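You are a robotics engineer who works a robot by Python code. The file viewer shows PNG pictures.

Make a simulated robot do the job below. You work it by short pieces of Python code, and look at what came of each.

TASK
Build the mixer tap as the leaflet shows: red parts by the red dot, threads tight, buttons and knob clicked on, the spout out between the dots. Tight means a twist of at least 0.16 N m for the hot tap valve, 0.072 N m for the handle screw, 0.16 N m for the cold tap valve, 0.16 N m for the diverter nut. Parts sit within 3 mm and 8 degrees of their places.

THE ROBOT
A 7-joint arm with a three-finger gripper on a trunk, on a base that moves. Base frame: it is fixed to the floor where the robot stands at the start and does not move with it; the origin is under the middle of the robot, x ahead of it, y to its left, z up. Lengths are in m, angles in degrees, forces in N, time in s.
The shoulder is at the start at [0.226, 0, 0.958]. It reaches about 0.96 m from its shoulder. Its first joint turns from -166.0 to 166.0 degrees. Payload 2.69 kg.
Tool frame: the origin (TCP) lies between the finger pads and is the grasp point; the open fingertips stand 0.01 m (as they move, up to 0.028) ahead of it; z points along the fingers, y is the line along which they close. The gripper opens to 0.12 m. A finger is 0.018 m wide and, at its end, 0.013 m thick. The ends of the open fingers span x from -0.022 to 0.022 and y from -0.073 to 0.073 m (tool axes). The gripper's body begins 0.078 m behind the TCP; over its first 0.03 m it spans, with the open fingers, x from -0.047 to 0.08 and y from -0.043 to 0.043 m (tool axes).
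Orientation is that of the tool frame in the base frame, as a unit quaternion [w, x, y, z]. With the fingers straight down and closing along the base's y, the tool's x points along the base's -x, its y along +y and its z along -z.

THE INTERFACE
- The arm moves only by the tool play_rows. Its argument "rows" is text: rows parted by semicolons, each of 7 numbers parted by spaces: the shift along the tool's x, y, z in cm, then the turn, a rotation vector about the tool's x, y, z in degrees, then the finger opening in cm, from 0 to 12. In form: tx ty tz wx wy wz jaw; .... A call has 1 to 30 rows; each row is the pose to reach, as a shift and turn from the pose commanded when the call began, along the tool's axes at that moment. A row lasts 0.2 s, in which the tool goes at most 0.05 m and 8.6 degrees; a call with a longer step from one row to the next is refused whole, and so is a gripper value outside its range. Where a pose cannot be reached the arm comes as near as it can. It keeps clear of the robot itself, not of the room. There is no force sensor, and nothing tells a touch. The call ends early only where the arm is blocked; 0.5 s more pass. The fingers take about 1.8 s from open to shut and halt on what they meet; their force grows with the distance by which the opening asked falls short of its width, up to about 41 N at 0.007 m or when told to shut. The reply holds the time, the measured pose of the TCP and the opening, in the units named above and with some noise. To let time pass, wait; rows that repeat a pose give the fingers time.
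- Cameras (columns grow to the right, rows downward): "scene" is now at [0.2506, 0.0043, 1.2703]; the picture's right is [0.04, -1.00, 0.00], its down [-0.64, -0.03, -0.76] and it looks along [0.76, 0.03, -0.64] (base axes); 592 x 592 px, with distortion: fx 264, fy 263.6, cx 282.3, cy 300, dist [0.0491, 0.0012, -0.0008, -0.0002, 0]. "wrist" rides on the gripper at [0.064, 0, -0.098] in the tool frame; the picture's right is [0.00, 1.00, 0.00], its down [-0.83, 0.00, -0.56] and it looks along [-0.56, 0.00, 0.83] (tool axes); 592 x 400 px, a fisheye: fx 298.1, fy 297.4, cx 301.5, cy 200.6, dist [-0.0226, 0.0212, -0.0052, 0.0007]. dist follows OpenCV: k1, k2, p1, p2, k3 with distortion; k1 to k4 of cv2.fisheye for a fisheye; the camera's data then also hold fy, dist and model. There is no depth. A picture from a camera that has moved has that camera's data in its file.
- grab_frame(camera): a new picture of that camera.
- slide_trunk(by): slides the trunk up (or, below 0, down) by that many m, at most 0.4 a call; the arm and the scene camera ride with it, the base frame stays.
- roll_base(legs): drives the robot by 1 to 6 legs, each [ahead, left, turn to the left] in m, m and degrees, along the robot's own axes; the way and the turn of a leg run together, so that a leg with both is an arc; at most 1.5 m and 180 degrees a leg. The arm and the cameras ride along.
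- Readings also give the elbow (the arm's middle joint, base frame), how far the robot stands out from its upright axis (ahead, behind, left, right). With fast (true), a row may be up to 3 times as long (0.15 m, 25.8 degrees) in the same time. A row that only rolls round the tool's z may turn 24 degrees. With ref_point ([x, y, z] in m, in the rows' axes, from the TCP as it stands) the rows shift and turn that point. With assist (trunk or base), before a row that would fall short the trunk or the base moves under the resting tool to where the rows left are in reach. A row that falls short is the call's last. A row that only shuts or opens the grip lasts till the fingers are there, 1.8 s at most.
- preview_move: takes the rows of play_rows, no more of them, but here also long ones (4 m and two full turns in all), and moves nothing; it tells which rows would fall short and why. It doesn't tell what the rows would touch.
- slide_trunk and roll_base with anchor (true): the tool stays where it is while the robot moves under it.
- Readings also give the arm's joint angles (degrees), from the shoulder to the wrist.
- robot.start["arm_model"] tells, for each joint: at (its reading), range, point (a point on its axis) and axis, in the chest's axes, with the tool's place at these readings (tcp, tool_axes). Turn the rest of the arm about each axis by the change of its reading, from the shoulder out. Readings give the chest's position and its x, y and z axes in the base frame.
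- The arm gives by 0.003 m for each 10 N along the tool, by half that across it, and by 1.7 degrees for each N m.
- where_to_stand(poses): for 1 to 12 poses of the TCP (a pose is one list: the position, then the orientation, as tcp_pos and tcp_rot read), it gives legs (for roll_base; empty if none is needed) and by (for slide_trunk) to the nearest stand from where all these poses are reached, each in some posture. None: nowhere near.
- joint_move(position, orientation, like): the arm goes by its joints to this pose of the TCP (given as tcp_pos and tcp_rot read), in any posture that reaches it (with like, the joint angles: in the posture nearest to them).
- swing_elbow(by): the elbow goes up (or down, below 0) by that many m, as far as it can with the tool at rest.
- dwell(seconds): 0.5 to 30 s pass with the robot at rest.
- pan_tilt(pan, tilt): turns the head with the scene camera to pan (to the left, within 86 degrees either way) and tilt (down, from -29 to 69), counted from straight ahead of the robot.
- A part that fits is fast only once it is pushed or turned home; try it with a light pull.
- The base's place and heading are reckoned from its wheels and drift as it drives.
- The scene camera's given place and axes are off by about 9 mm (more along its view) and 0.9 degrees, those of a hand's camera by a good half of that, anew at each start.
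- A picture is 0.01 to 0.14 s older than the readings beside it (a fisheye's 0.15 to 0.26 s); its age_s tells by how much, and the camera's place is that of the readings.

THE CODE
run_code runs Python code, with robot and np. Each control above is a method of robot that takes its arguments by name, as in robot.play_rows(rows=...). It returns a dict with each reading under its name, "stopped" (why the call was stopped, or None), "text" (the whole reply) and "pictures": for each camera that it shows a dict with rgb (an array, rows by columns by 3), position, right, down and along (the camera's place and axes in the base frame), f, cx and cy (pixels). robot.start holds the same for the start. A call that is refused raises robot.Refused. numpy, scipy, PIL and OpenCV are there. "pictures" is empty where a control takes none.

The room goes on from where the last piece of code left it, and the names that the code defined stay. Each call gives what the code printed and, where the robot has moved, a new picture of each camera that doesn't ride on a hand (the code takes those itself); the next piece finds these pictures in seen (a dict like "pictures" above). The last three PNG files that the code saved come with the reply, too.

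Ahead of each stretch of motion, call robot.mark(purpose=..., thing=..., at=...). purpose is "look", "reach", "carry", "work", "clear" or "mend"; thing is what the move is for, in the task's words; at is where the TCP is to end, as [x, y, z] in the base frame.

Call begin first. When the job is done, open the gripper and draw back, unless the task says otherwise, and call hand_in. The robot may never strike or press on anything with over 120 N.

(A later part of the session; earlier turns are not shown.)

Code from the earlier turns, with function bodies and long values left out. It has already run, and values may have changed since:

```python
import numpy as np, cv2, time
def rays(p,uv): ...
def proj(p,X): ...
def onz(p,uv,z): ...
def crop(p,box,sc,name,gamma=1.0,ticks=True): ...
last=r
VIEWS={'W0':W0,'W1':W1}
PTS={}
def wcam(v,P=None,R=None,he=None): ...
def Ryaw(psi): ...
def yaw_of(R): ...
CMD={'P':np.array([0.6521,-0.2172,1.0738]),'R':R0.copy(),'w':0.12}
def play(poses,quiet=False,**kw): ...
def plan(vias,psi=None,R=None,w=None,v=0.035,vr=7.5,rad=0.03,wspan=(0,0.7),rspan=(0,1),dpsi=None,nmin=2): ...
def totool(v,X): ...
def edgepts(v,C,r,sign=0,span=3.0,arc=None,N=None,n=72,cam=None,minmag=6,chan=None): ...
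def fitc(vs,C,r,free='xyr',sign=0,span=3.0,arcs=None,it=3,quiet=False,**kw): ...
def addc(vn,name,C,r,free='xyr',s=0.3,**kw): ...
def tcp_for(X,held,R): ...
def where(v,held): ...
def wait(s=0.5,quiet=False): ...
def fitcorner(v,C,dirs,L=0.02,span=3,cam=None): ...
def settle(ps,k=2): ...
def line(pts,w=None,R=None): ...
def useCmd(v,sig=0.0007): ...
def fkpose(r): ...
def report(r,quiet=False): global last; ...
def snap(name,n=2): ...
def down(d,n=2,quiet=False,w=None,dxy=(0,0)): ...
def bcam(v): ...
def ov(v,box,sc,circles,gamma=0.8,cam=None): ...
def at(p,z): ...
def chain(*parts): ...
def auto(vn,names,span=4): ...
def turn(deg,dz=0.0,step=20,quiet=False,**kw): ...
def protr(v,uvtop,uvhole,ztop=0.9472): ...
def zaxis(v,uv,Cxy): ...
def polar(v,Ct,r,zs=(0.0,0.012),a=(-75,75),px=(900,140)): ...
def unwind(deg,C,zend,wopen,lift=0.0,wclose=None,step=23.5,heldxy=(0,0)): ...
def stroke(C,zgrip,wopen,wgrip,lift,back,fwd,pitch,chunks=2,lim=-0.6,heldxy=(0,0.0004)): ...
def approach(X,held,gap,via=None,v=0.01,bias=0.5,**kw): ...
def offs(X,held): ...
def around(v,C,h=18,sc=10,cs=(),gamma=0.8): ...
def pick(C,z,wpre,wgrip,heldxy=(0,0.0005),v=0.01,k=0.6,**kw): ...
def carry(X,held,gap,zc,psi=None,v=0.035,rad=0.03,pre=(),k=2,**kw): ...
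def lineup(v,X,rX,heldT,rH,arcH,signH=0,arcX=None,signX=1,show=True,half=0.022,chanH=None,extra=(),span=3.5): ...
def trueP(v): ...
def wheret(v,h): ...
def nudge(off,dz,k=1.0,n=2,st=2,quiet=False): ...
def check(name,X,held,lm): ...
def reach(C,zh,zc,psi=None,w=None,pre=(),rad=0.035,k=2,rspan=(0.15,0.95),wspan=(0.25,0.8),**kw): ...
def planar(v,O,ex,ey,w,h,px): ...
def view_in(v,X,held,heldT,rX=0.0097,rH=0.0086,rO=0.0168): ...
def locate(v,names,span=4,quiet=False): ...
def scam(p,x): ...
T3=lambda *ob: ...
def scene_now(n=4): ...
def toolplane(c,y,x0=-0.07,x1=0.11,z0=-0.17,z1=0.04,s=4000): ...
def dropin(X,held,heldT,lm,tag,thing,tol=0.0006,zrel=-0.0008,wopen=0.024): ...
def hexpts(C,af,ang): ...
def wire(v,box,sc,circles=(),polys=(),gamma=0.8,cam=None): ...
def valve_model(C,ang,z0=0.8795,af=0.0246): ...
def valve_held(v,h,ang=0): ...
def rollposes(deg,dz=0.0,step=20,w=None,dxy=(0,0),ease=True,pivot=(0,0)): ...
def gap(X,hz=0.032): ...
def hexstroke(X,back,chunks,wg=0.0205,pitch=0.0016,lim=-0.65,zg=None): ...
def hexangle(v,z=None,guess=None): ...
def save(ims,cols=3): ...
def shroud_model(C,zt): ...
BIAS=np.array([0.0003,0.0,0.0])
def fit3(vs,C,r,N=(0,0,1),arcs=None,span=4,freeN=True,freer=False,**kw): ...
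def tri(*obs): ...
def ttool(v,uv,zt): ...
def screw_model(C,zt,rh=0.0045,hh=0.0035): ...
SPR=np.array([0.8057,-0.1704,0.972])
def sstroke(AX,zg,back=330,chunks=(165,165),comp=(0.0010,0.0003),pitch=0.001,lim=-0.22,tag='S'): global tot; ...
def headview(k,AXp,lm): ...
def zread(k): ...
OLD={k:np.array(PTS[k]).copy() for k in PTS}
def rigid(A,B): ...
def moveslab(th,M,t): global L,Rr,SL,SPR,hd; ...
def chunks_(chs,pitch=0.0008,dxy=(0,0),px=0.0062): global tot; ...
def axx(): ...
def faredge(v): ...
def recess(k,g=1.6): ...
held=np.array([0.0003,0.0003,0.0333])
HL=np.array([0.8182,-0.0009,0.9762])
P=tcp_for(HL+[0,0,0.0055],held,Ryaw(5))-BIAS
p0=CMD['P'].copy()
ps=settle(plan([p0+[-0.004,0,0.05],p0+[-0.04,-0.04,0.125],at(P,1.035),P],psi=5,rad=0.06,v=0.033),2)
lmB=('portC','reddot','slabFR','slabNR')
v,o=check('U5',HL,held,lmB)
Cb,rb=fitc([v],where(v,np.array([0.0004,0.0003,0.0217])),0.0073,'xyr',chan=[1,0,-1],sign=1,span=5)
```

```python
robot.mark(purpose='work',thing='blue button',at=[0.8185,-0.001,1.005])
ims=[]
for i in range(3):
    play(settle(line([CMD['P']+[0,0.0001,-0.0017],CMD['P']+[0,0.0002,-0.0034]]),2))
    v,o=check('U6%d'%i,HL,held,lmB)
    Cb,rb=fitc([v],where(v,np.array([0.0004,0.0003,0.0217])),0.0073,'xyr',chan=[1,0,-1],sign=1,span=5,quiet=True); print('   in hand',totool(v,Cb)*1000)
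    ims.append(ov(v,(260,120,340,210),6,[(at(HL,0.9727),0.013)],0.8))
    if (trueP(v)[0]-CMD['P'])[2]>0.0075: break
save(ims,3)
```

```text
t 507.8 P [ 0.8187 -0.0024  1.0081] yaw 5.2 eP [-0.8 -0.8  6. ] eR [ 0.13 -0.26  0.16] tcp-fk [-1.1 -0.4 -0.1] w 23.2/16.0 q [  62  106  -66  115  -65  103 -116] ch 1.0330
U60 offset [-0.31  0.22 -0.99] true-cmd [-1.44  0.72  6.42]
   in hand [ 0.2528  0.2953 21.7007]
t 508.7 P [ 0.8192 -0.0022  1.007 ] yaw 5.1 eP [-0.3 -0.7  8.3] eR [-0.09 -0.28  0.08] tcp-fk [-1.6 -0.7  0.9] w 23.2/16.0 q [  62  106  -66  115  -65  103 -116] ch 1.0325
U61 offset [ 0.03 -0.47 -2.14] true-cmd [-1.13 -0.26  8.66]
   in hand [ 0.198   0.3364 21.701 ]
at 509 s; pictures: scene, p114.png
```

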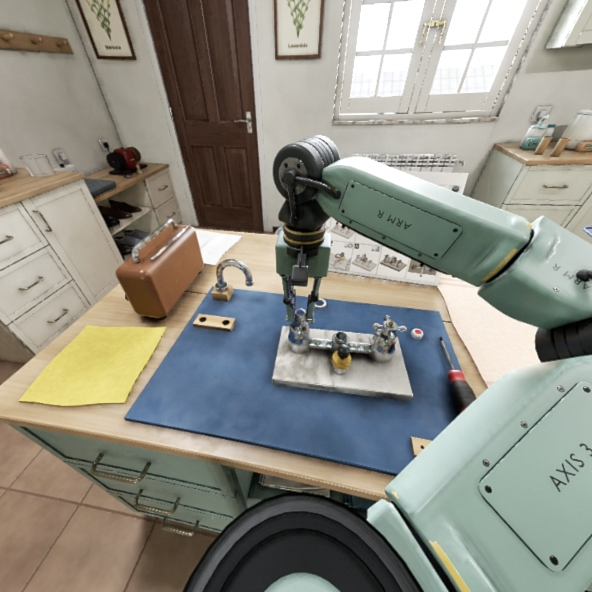

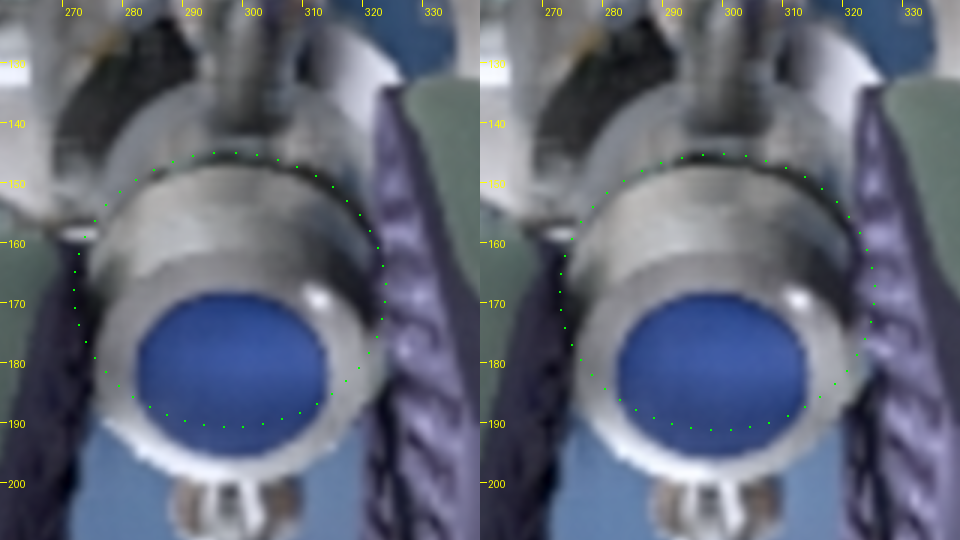

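```python
def shiftpx(a,b,box):
    x0,y0,x1,y1=box; A=np.float32(a['rgb'][y0:y1,x0:x1].mean(2)); B=np.float32(b['rgb'][y0:y1,x0:x1].mean(2))
    W=np.eye(2,3,dtype=np.float32); _,W=cv2.findTransformECC(A,B,W,cv2.MOTION_TRANSLATION,(3,100,1e-5),None,1); return W[:,2]
zt=1.0078
play(settle(line([at(CMD['P'],1.003),at(CMD['P'],zt),at(CMD['P'],zt+0.0012),at(CMD['P'],zt+0.0024)]),2))
v,o=check('U7',HL,held,lmB)
for k in ['U4','U5','U60','U61']: print(k,'->U7 arm shift px',shiftpx(VIEWS[k],v,(280,112,316,143)))
save([crop(VIEWS['U61'],(260,120,340,210),6,None,0.8),crop(v,(260,120,340,210),6,None,0.8)],2)
```

```text
t 510.0 P [ 0.818  -0.0022  1.0067] yaw 5.1 eP [-1.4 -0.8 -3.5] eR [0.18 0.   0.1 ] tcp-fk [-0.2 -0.6  1.2] w 23.2/16.0 q [  62  106  -66  115  -65  103 -116] ch 1.0313
U7 offset [ 0.01 -0.09 -1.81] true-cmd [-0.98  0.24 -2.51]
U4 ->U7 arm shift px [1.8033 2.5344]
U5 ->U7 arm shift px [-0.041   0.5688]
U60 ->U7 arm shift px [-0.0586  0.2271]
U61 ->U7 arm shift px [0.0262 0.1016]
at 510 s; pictures: scene, p115.png
```

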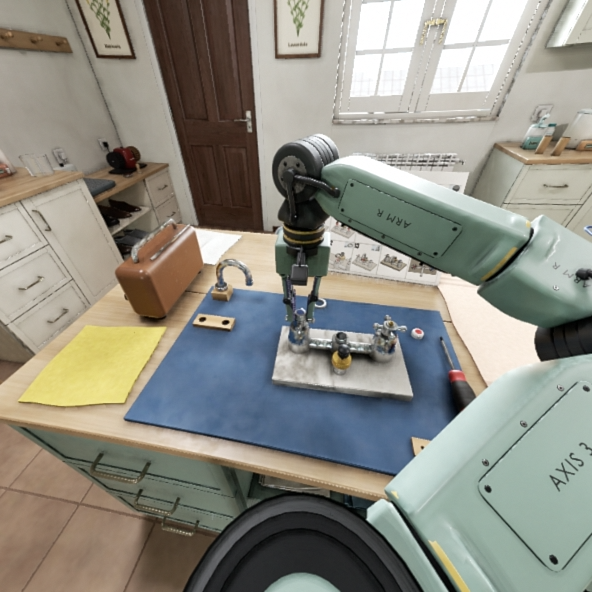

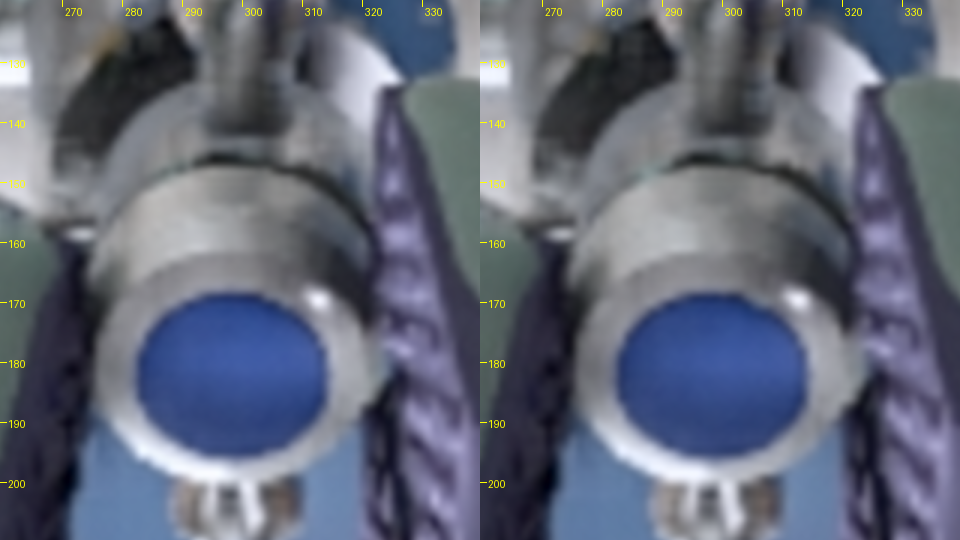

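```python
RB=PTS['redbtn'].copy()
robot.mark(purpose='reach',thing='red button',at=[0.875,-0.275,0.900])
p0=at(CMD['P'],1.0075)+[-0.0005,0,0]
ps=chain(lambda:line([p0])+line([p0],w=0.034),lambda:settle(plan([at(p0,1.036),at(RB,1.03),at(RB,0.928)-BIAS],rad=0.05,v=0.035),2))
print(np.array([p[0] for p in ps]).round(3)[::2])
play(ps)
v=snap('U8',4)
Cb,rb=fitc([v],at(RB,0.8797),0.0073,'xyr',chan=[-1,1,0],sign=1,span=5)
save([ov(v,(0,0,592,400),1.5,[]),ov(v,(260,110,340,200),6.6,[(Cb,rb),(at(Cb,0.8677),0.0122,'cyan')],1.0)],2)
```

```text
[[ 0.819 -0.001  1.008]
 [ 0.819 -0.001  1.011]
 [ 0.822 -0.018  1.031]
 [ 0.834 -0.073  1.034]
 [ 0.847 -0.139  1.033]
 [ 0.861 -0.205  1.032]
 [ 0.873 -0.266  1.014]
 [ 0.875 -0.275  0.96 ]
 [ 0.875 -0.275  0.932]
 [ 0.875 -0.275  0.928]]
t 514.7 P [ 0.873  -0.2748  0.9279] yaw 5.0 eP [-1.8  0.1 -0.1] eR [ 0.21 -0.06  0.02] tcp-fk [ 0.  -0.9  0.8] w 33.9/34.0 q [  80   99  -79   94  -80  100 -159] ch 1.0331
fit C [ 0.8753 -0.2744  0.8797] r 7.27 n 72 med px 0.16
at 515 s; pictures: scene, p116.png
```

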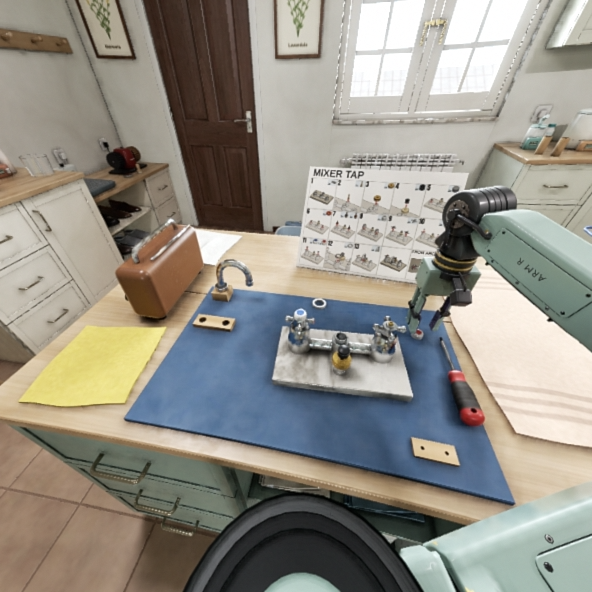

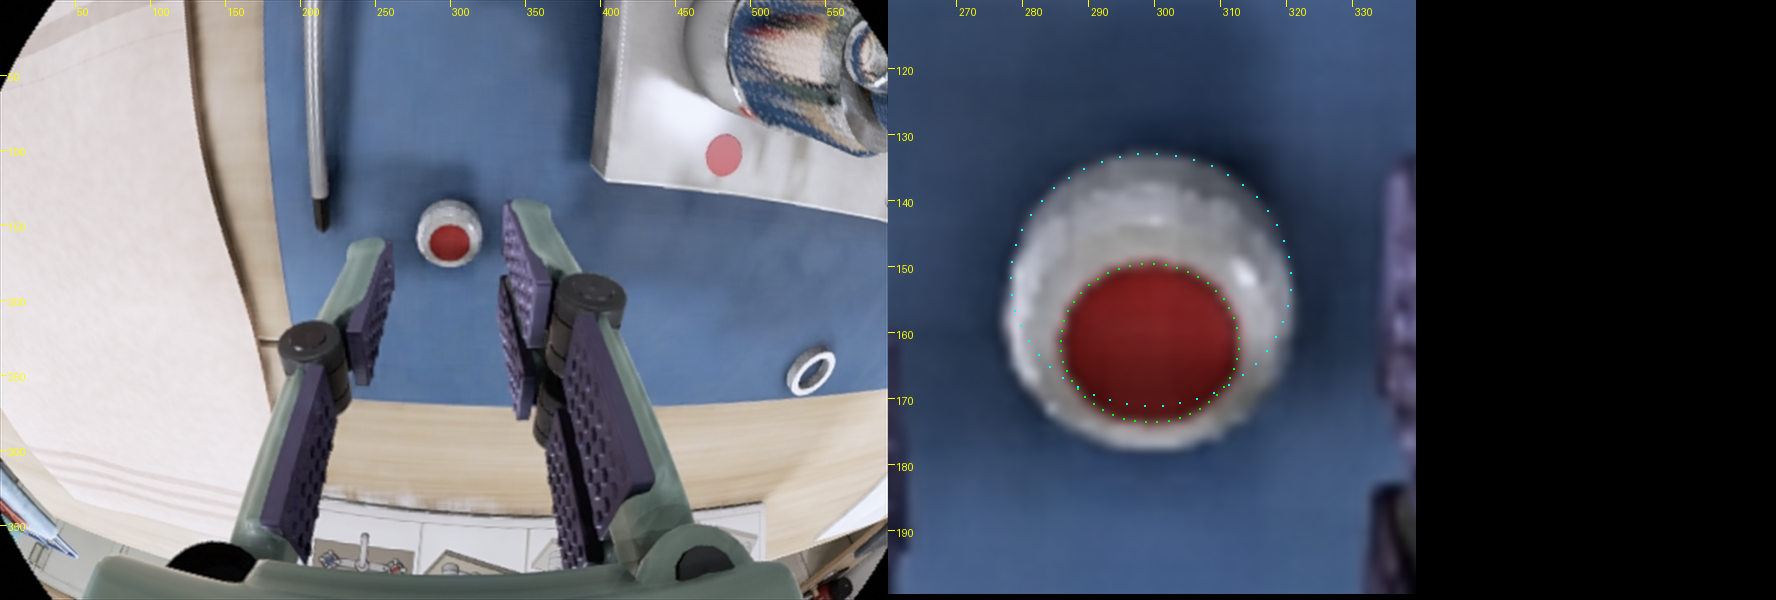

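```python
C=at(Cb,0.88)
r=pick(C,0.9003,0.033,0.016,heldxy=(0,0.0004),k=0.5,v=0.012)
v=snap('U9',4)
Cb,rb=fitc([v],at(last['P'],0.8797),0.0073,'xyr',chan=[-1,1,0],sign=1,span=5); print(totool(v,Cb)*1000)
Cl,rl=fitc([v],at(Cb,0.8677),0.0122,'xy',span=3,arcs=[[(115,235)]]); print(totool(v,Cl)*1000)
w=VIEWS['S21']; w.pop('dv',None); locate(w,('slabFR','slabNL','reddot'))
print(onz(bcam(w),np.array([(299.7,142.5)]),0.9805),SPR)
save([ov(w,(270,110,330,170),10,[(at(SPR,0.9765),0.0077,'cyan'),(at(SPR,0.9727),0.013),(at(SPR,0.9805),0.0042,'red')],0.8)],1)
```

```text
t 517.0 P [ 0.8749 -0.2746  0.9006] yaw 5.0 eP [-1.3  0.3  0.2] eR [ 0.14 -0.03  0.05] tcp-fk [-0.8 -0.5  0.6] w 23.0/16.0 q [  80   97  -81   95  -82   98 -158] ch 1.0331
fit C [ 0.8753 -0.2743  0.8797] r 7.35 n 72 med px 0.13
[-0.4005  0.3987 20.8658]
fit C [ 0.8751 -0.2742  0.8677] r 12.20 n 25 med px 0.11
[-0.1485  0.4632 32.8656]
S21 pic pose [ 0.8078 -0.1654  1.0292] dv [-0.53 -0.01 -0.35] [ 0.01  0.01 -0.  ] res [ 0.9  0.9  0.1  0.2 -0.3 -0.6]
[ 0.8011 -0.1714  0.9805] [ 0.8019 -0.1717  0.972 ]
at 517 s; pictures: scene, p117.png
```

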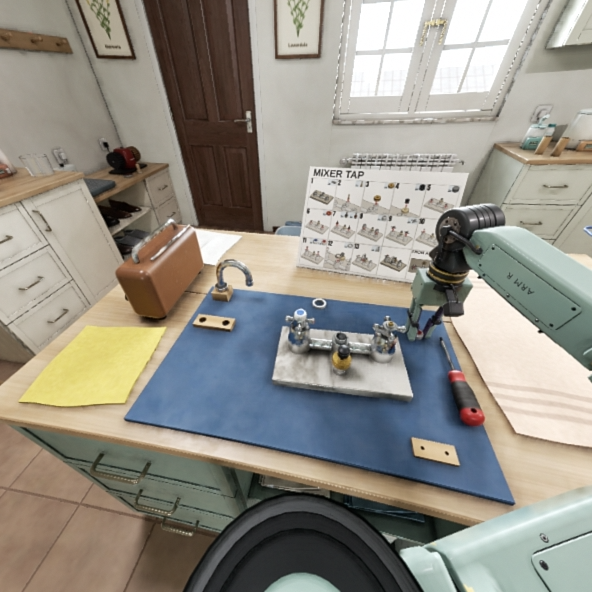

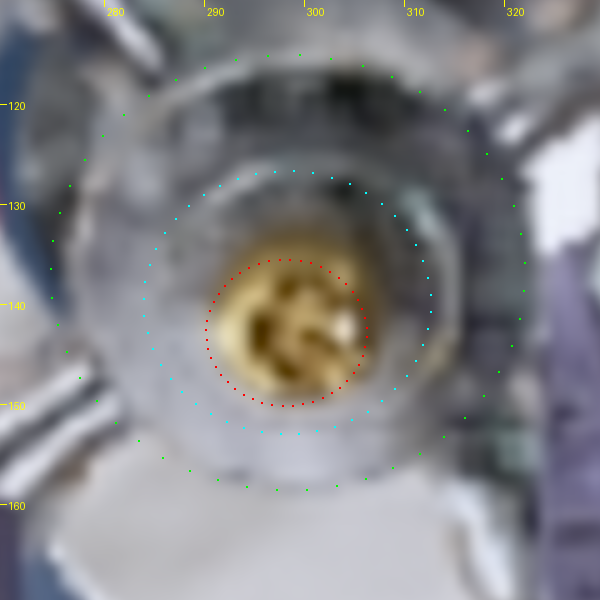

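```python
held=np.array([-0.0001,0.0004,0.0328])
HRc=np.array([0.8012,-0.1711,0.9762])
robot.mark(purpose='carry',thing='red button',at=[0.8012,-0.171,1.006])
P=tcp_for(HRc+[0,0,0.005],held,Ryaw(5))-BIAS+[0.0008,-0.0003,0]
p0=CMD['P'].copy()
ps=settle(plan([at(p0,1.033),at(P,1.033),P],psi=5,rad=0.05,v=0.028),2)
print(np.array([p[0] for p in ps]).round(3))
play(ps)
lmB=('portC','bluedot','slabFR','slabNL')
v=snap('U10',4); locate(v,lmB)
print((wheret(v,held)-HRc)*1000,'true-cmd',(trueP(v)[0]-CMD['P'])*1000)
Cb,rb=fitc([v],where(v,np.array([-0.0004,0.0004,0.0209])),0.0073,'xyr',chan=[-1,1,0],sign=1,span=5); print(totool(v,Cb)*1000)
save([ov(v,(0,0,592,400),1.5,[(PTS['reddot'],0.008),(PTS['bluedot'],0.008),(PTS['portC'],0.0104)]),ov(v,(250,110,350,210),6,[(at(HRc,0.9727),0.013)],0.8)],2)
```

```text
[[ 0.876 -0.275  0.904]
 [ 0.876 -0.275  0.914]
 [ 0.876 -0.275  0.932]
 [ 0.876 -0.275  0.957]
 [ 0.876 -0.275  0.984]
 [ 0.873 -0.27   1.011]
 [ 0.861 -0.254  1.029]
 [ 0.845 -0.232  1.033]
 [ 0.829 -0.21   1.033]
 [ 0.815 -0.19   1.031]
 [ 0.805 -0.177  1.026]
 [ 0.802 -0.172  1.018]
 [ 0.802 -0.172  1.014]
 [ 0.802 -0.172  1.014]
 [ 0.802 -0.172  1.014]]
t 520.1 P [ 0.8008 -0.1702  1.014 ] yaw 5.1 eP [-0.7  1.6  0. ] eR [0.14 0.02 0.07] tcp-fk [-1.  -0.9  0.8] w 23.0/16.0 q [  84  106  -67  111  -66  104 -142] ch 1.0335
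U10 pic pose [ 0.8015 -0.1702  1.0137] dv [ 0.67  0.05 -0.37] [ 0.04 -0.01 -0.02] res [-0.6 -0.3 -0.1  0.6  2.8 -0.   0.7  0. ]
[0.4187 1.2681 4.6796] true-cmd [-0.0676  1.6256 -0.3197]
fit C [ 0.8013 -0.1699  0.9931] r 7.41 n 72 med px 0.15
[-0.4919  0.4018 20.9   ]
at 520 s; pictures: scene, p118.png
```

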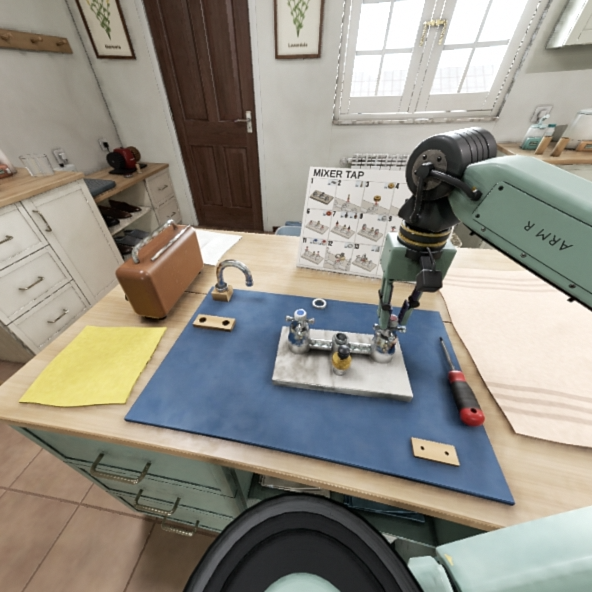

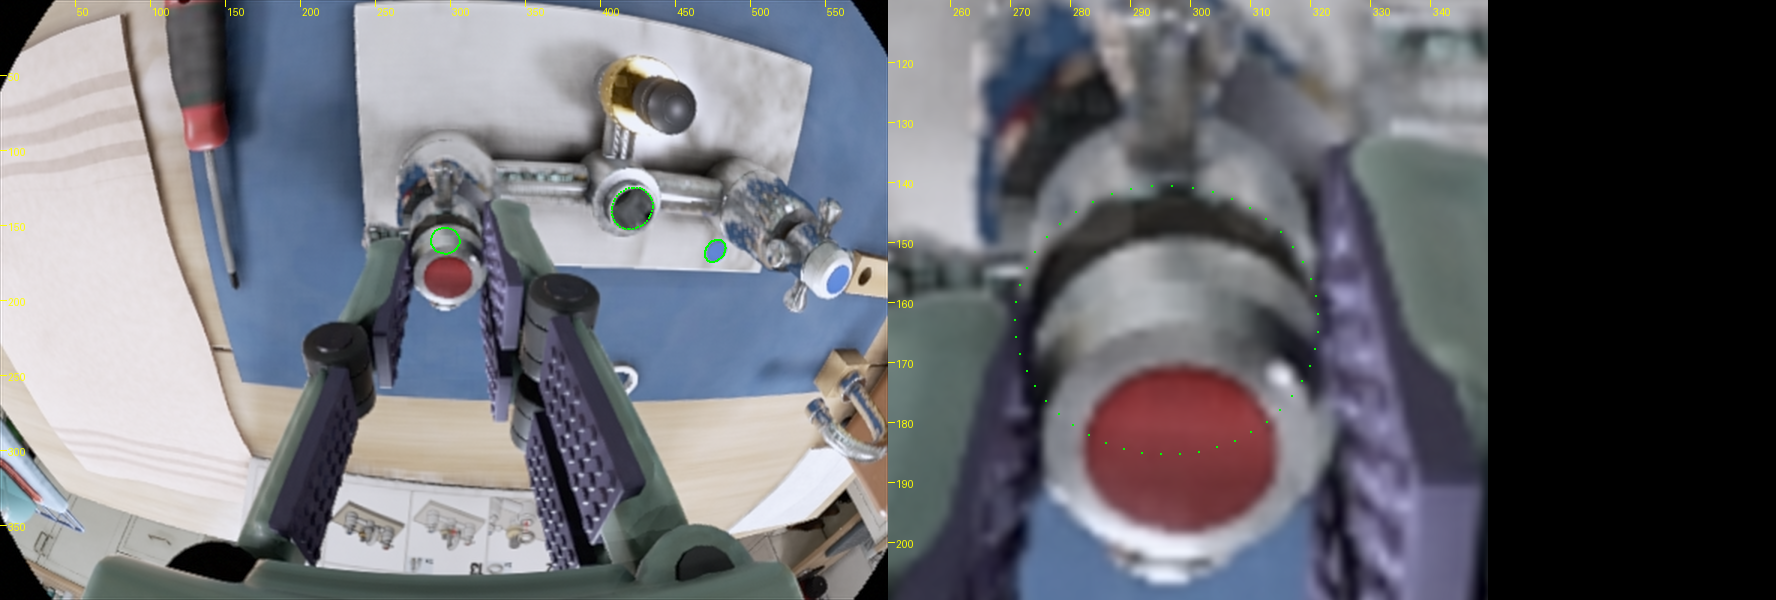

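```python
held=np.array([-0.0002,0.0004,0.0328]); lmB=('portC','bluedot','slabNL','slabFL')
nudge((0.0003,0.0011),-0.003,n=2,st=2)
v,o=check('U11',HRc,held,lmB)
save([ov(v,(260,120,340,210),8,[(at(HRc,0.9727),0.013)],0.8)],1)
```

```text
t 521.0 P [ 0.8013 -0.172   1.0102] yaw 5.1 eP [ 0.   0.9 -0.8] eR [0.14 0.08 0.09] tcp-fk [-0.3 -1.5  2.2] w 23.0/16.0 q [  84  106  -68  111  -66  104 -142] ch 1.0334
U11 offset [ 0.31 -1.26  1.55] true-cmd [ 0.05  0.21 -0.45]
at 521 s; pictures: scene, p119.png
```

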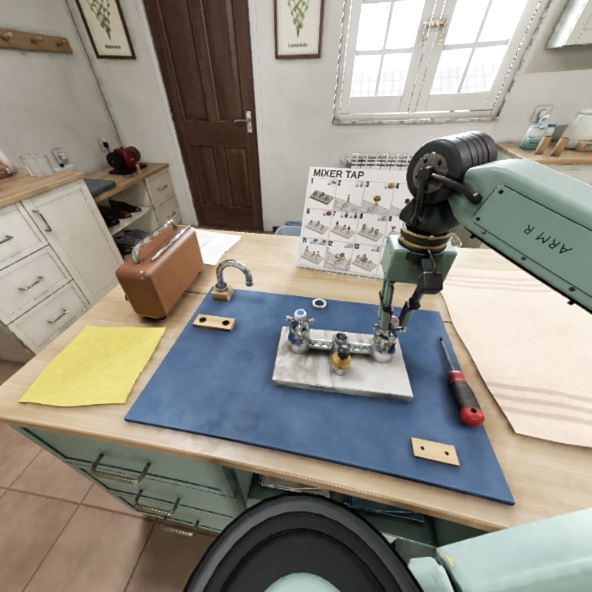

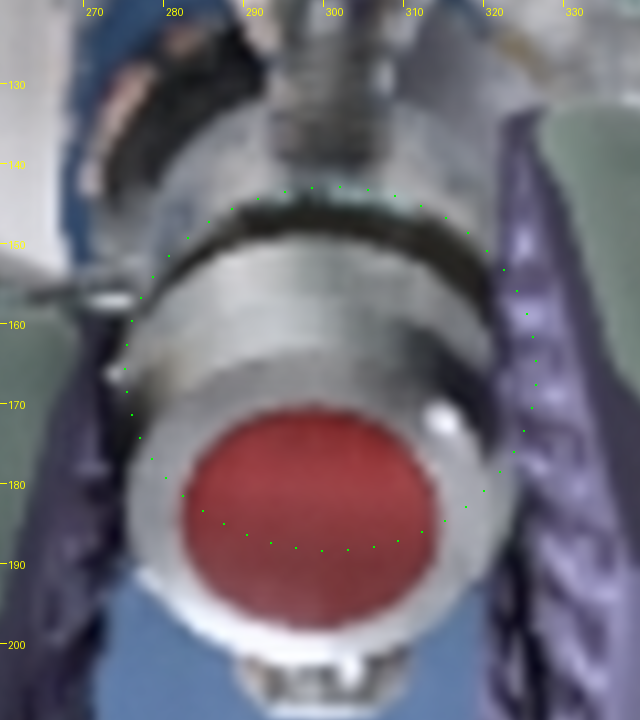

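```python
nudge((0.0001,-0.0006),-0.0008,n=1,st=2)
v,o=check('U12',HRc,held,lmB)
if abs(o[1])<0.0008 and abs(o[0])<0.0008:
    play(settle(line([CMD['P']+[0,0,-0.002],CMD['P']+[0,0,-0.004]]),2))
    v,o=check('U13',HRc,held,lmB)
save([ov(v,(260,120,340,210),8,[(at(HRc,0.9727),0.013)],0.8)],1)
```

```text
t 521.7 P [ 0.8002 -0.1723  1.01  ] yaw 5.1 eP [-1.  -0.  -0.2] eR [0.11 0.04 0.09] tcp-fk [-0.1 -0.3  1. ] w 23.0/16.0 q [  84  106  -68  111  -66  104 -142] ch 1.0334
U12 offset [-0.7  -1.37  1.28] true-cmd [-0.88 -0.52  0.08]
at 522 s; pictures: scene, p120.png
```

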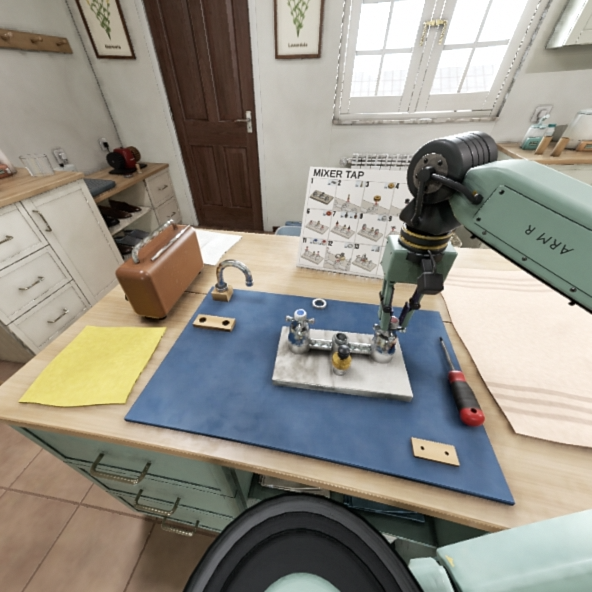

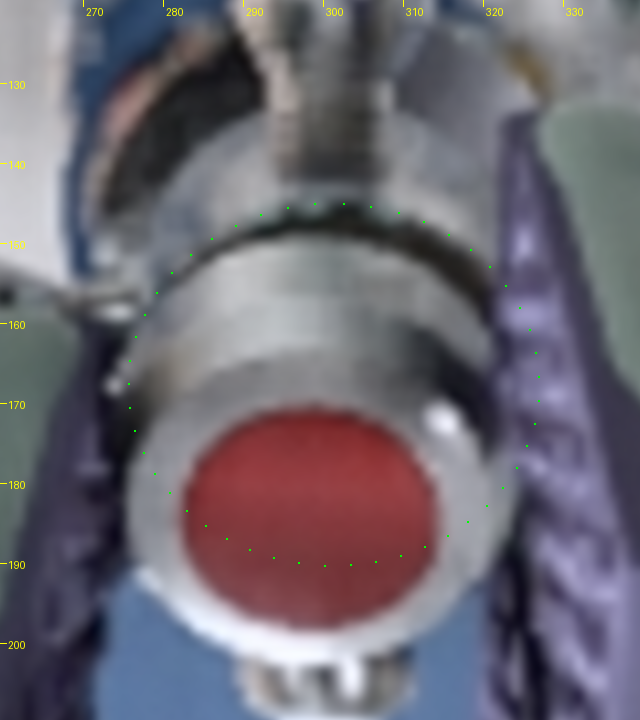

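```python
nudge((-0.0005,-0.0010),0.0,n=1,st=2)
v,o=check('U13',HRc,held,lmB)
if abs(o[1])<0.0008 and abs(o[0])<0.0008:
    play(settle(line([CMD['P']+[0,0,-0.002],CMD['P']+[0,0,-0.004]]),2))
    v,o=check('U14',HRc,held,lmB)
save([ov(v,(260,120,340,210),8,[(at(HRc,0.9727),0.013)],0.8)],1)
```

```text
t 522.4 P [ 0.8    -0.171   1.0101] yaw 5.0 eP [-1.7  0.3 -0.1] eR [ 0.18  0.1  -0.03] tcp-fk [ 0.1 -0.6  1.3] w 23.0/16.0 q [  84  106  -68  111  -66  104 -142] ch 1.0334
U13 offset [-0.6  -0.24  1.58] true-cmd [-1.25 -0.36  0.38]
t 523.3 P [ 0.8015 -0.1714  1.0068] yaw 5.1 eP [-0.2 -0.1  0.6] eR [ 0.15 -0.14  0.1 ] tcp-fk [-0.4 -0.9  0.3] w 23.0/16.0 q [  84  106  -68  112  -67  104 -142] ch 1.0334
U14 offset [ 0.11 -0.33 -1.69] true-cmd [-0.67 -0.46  1.11]
at 523 s; pictures: scene, p121.png
```

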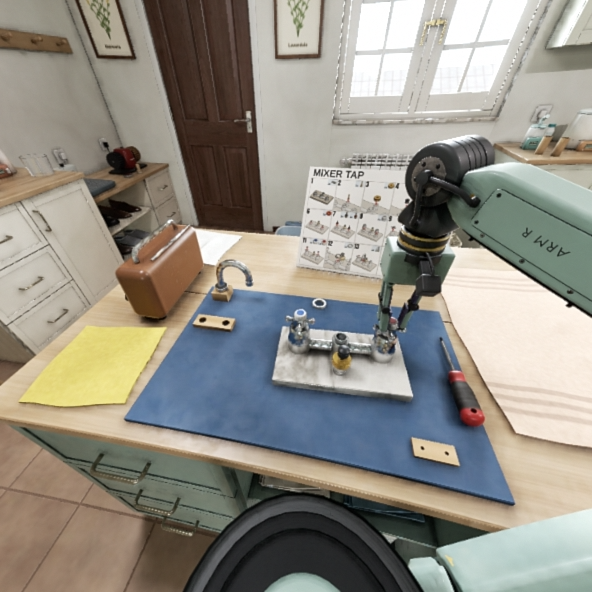

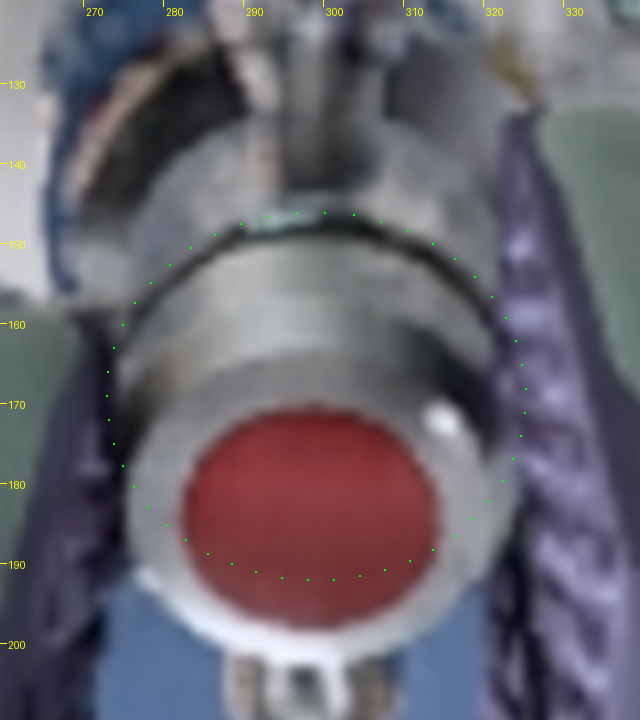

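```python
robot.mark(purpose='work',thing='red button',at=[0.8012,-0.171,1.005])
p0=CMD['P'].copy()
play(settle(line([p0+[0,0,-0.003],p0+[0,0,-0.006],p0+[0,0,-0.0085]]),2))
v1,o=check('U15',HRc,held,lmB); zt=trueP(v1)[0][2]
Cb,rb=fitc([v1],where(v1,np.array([-0.0004,0.0004,0.0209])),0.0073,'xyr',chan=[-1,1,0],sign=1,span=5,quiet=True); print('   in hand',totool(v1,Cb)*1000)
play(settle(line([at(p0,zt-0.004),at(p0,zt),at(p0,zt+0.0012),at(p0,zt+0.0024)]),2))
v,o=check('U16',HRc,held,lmB)
for k in ['U13','U14','U15']: print(k,'->U16 arm shift px',shiftpx(VIEWS[k],v,(280,112,316,143)))
save([crop(VIEWS['U15'],(260,120,340,210),6,None,0.8),crop(v,(260,120,340,210),6,None,0.8),crop(v,(500,120,592,220),5.4,None,0.8)],3)
```

```text
t 524.4 P [ 0.8021 -0.1714  1.0055] yaw 5.1 eP [ 0.4 -0.1  7.8] eR [ 0.22 -0.55  0.06] tcp-fk [-1.4 -0.9  1.3] w 22.7/16.0 q [  84  106  -68  112  -67  103 -141] ch 1.0341
U15 offset [ 0.65 -0.42 -3.38] true-cmd [-0.36 -0.49  7.92]
   in hand [-1.4586  0.4181 20.9101]
t 525.7 P [ 0.8009 -0.1717  1.0054] yaw 5.1 eP [-0.8 -0.4 -2.6] eR [0.15 0.03 0.06] tcp-fk [ 0.1 -0.8  1.4] w 22.7/16.0 q [  84  106  -68  112  -67  104 -142] ch 1.0336
U16 offset [ 0.25 -0.65 -3.22] true-cmd [-0.44 -0.77 -2.24]
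U13 ->U16 arm shift px [0.1421 1.1708]
U14 ->U16 arm shift px [0.0961 0.7577]
U15 ->U16 arm shift px [0.0598 0.3477]
at 526 s; pictures: scene, p122.png
```

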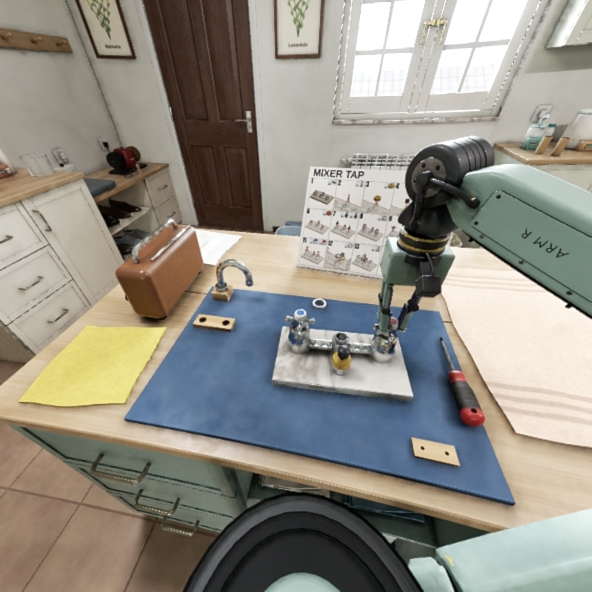

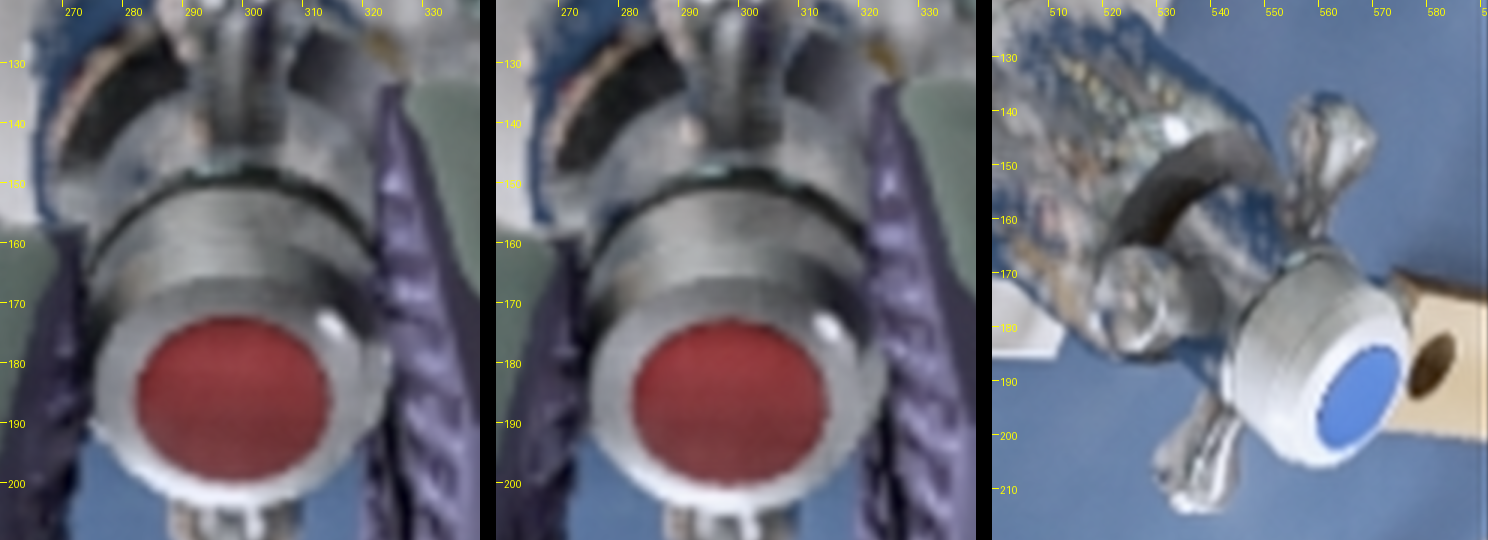

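```python
RG=np.array([0.978,-0.057,0.8735])
ks=['N1','J4','T4','T8','T10','U3']
vs=[dict(VIEWS[k],P=trueP(VIEWS[k])[0],R=trueP(VIEWS[k])[1],dv=np.zeros(6)) for k in ['J4','T4','T8','T20','J2']]
Ci,ri=fitc(vs,RG,0.0125,'xyzr',sign=1,span=5)
ims=[]
for k in ['N1','J4','T8','J2']:
    c=bcam(VIEWS[k]); uv=proj(c,Ci[None])[0]; d=np.linalg.norm(Ci-c['position']); h=int(0.024/d*298)
    ims.append(ov(VIEWS[k],(uv[0]-h,uv[1]-h,uv[0]+h,uv[1]+h),230/h,[(Ci,ri),(Ci,0.017,'red'),(at(Ci,0.8677),0.017,'cyan')],1.0))
PC=PTS['portC']
for k in ['U10','U3','S11','M3']:
    vv=VIEWS[k]; PCk=PC if k[0]=='U' else OLD['portC']; c=bcam(vv); uv=proj(c,PCk[None]-[0,0,0.005])[0]; d=np.linalg.norm(PCk-c['position']); h=int(0.026/d*298)
    ims.append(ov(vv,(uv[0]-h,uv[1]-h,uv[0]+h,uv[1]+h),230/h,[(PCk,0.0104),(PCk,0.012,'red'),(at(PCk,0.9218),0.0172,'cyan')],0.8))
save(ims,4)
```

```text
fit C [ 0.9776 -0.0555  0.8746] r 12.88 n 360 med px 0.31
at 526 s; pictures: p123.png
```

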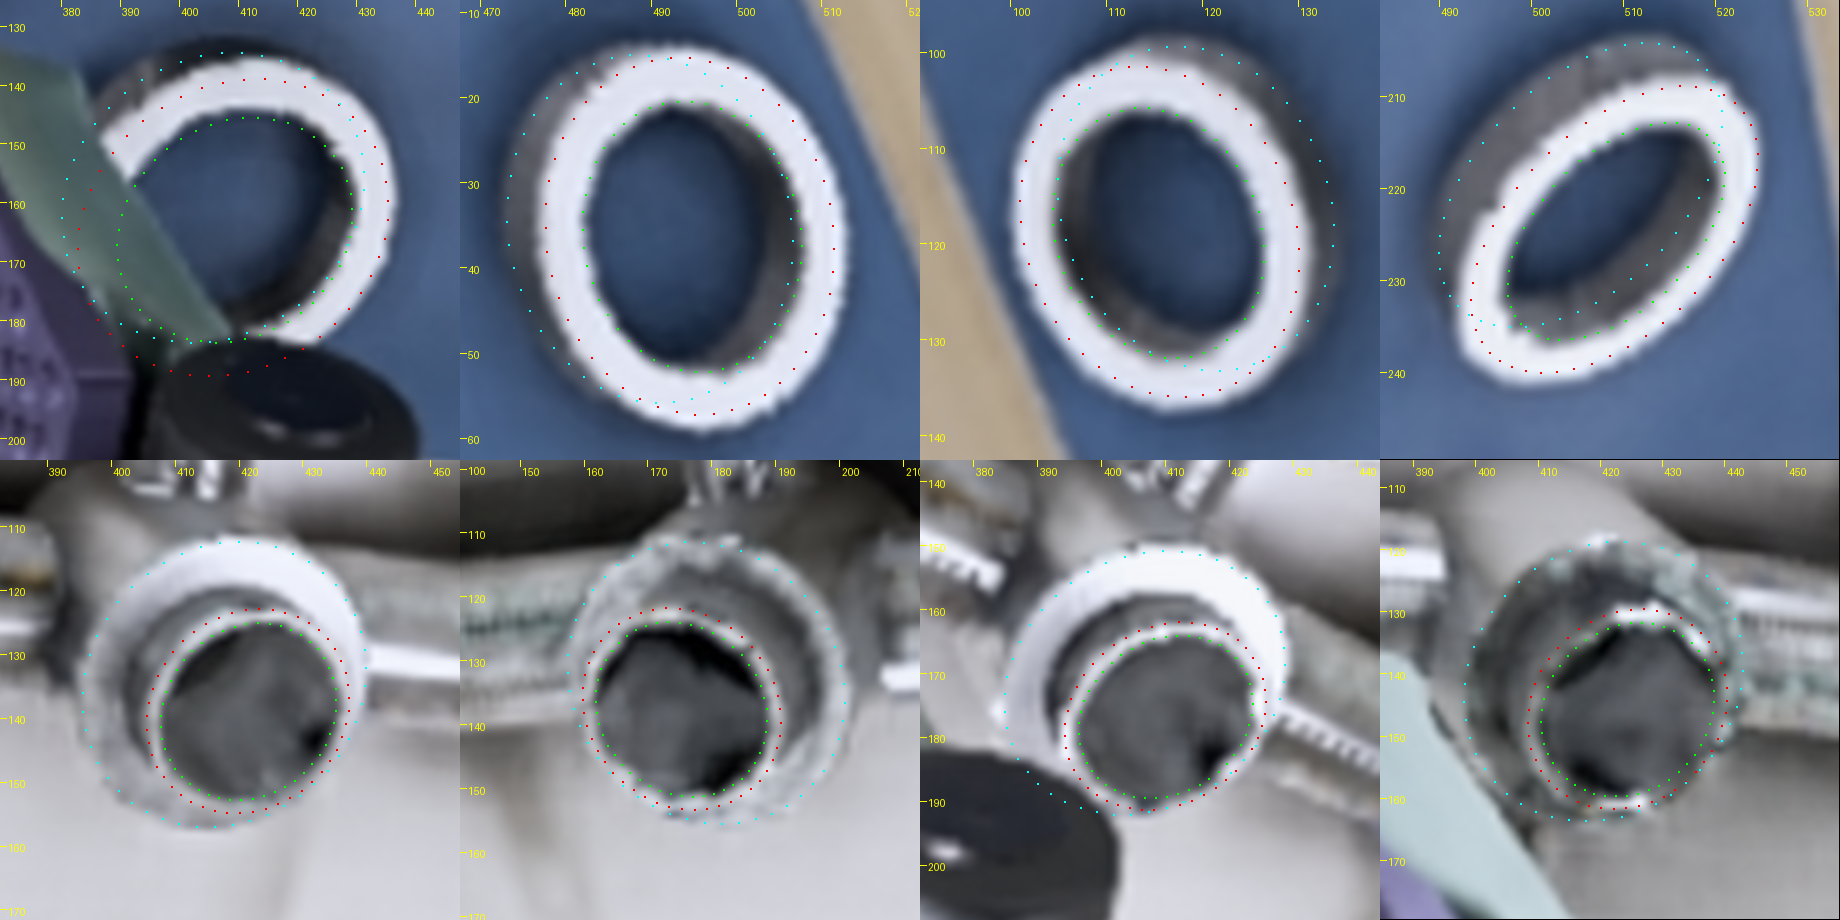

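```python
RG=at(Ci,0.8746)
robot.mark(purpose='reach',thing='white ring',at=[0.9776,-0.0555,0.899])
p0=at(CMD['P'],1.0060)+[-0.0004,-0.0005,0]
ps=chain(lambda:line([p0])+line([p0],w=0.036),lambda:settle(plan([at(p0,1.036),at(RG,1.02),at(RG,0.925)-BIAS],psi=48,w=0.047,rad=0.06,v=0.035,rspan=(0.2,0.95),wspan=(0.25,0.8)),2))
print(np.array([np.r_[p[0],yaw_of(p[1])] for p in ps]).round(3)[::2])
play(ps)
v=snap('Y1',4)
Ci,ri=fitc([v],RG,0.0129,'xyr',sign=1,span=5); print(totool(v,Ci)*1000)
save([ov(v,(0,0,592,400),1.5,[]),ov(v,(250,105,350,205),6,[(Ci,ri),(Ci,0.018,'red'),(at(Ci,0.8677),0.018,'cyan')],1.0)],2)
```

```text
[[ 0.801 -0.172  1.006  5.   ]
 [ 0.801 -0.172  1.01   5.   ]
 [ 0.821 -0.159  1.03   5.172]
 [ 0.873 -0.124  1.029 11.203]
 [ 0.928 -0.088  1.024 23.507]
 [ 0.973 -0.059  0.992 36.108]
 [ 0.977 -0.055  0.942 46.037]
 [ 0.977 -0.055  0.925 48.   ]
 [ 0.977 -0.055  0.925 48.   ]]
t 529.4 P [ 0.9756 -0.057   0.9262] yaw 47.9 eP [-1.8 -1.6  1.2] eR [ 0.13 -0.05 -0.09] tcp-fk [-0.9 -1.6  0. ] w 46.9/47.0 q [ 52 108 -89  88 -72  91 -96] ch 1.0334
fit C [ 0.9769 -0.0558  0.8746] r 13.09 n 72 med px 0.34
[ 0.1208  1.9357 51.5755]
at 529 s; pictures: scene, p124.png
```

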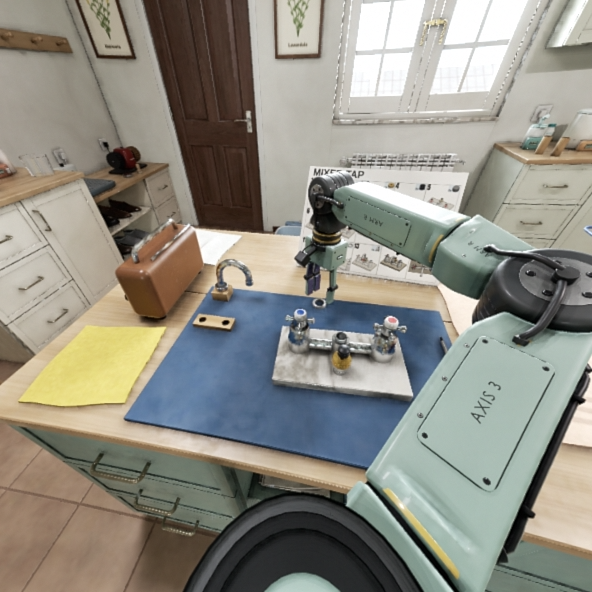

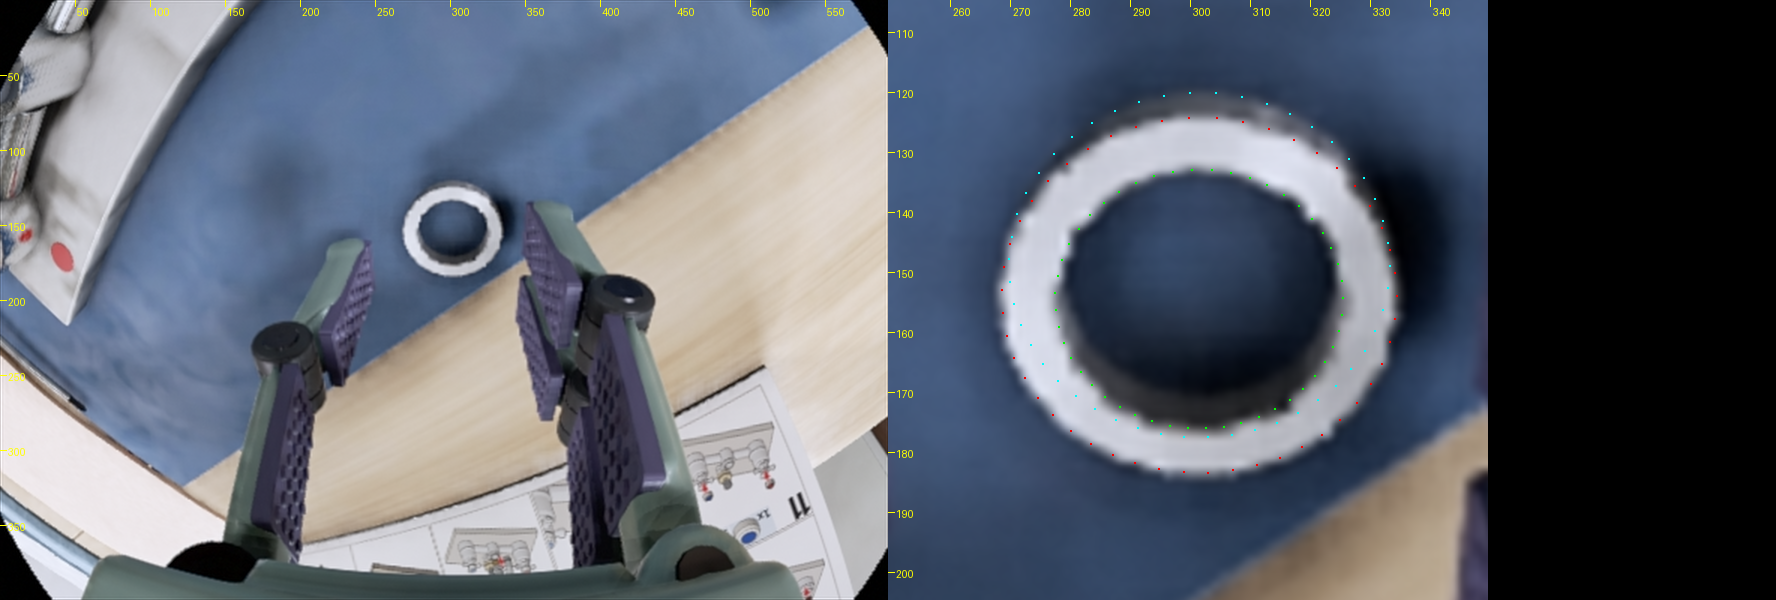

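```python
r=pick(Ci,0.8983,0.045,0.0305,heldxy=(0,0.0003),k=0.5,v=0.012)
v=snap('Y2',4)
Ci,ri=fitc([v],at(last['P'],0.8746),0.0131,'xyr',sign=1,span=5); print(totool(v,Ci)*1000)
Co,ro=fitc([v],Ci,0.018,'xyr',sign=-1,span=3,arcs=[[(132-50,132+50),(132+130,132+230)]]); print(totool(v,Co)*1000)
for nm,uv,x in [('single knuckle',(187,230),0.011),('twin knuckle',(414,193),0.024)]:
    c=wcam(v,np.zeros(3),np.eye(3)); d=rays(c,np.array([uv],float))[0]; print(nm,(c['position']+d*(x-c['position'][0])/d[0])*1000)
save([ov(v,(245,120,355,230),7,[(Ci,ri),(Ci,0.018,'red'),(at(Ci,0.8677),0.018,'cyan')],1.0)],1)
```

```text
t 531.6 P [ 0.9767 -0.055   0.9001] yaw 48.0 eP [-0.8  0.2  2.4] eR [ 0.13 -0.01 -0.04] tcp-fk [ 1.  -0.9  0.4] w 34.9/30.5 q [ 51 106 -91  89 -74  89 -95] ch 1.0334
fit C [ 0.9781 -0.0559  0.8746] r 13.29 n 71 med px 0.46
[-1.6381  0.4515 25.4806]
fit C [ 0.9782 -0.056   0.8746] r 18.24 n 40 med px 0.22
[-1.7393  0.5047 25.4805]
single knuckle [ 11.     -35.0996 -25.9907]
twin knuckle [ 24.      35.6651 -23.9168]
at 532 s; pictures: scene, p125.png
```

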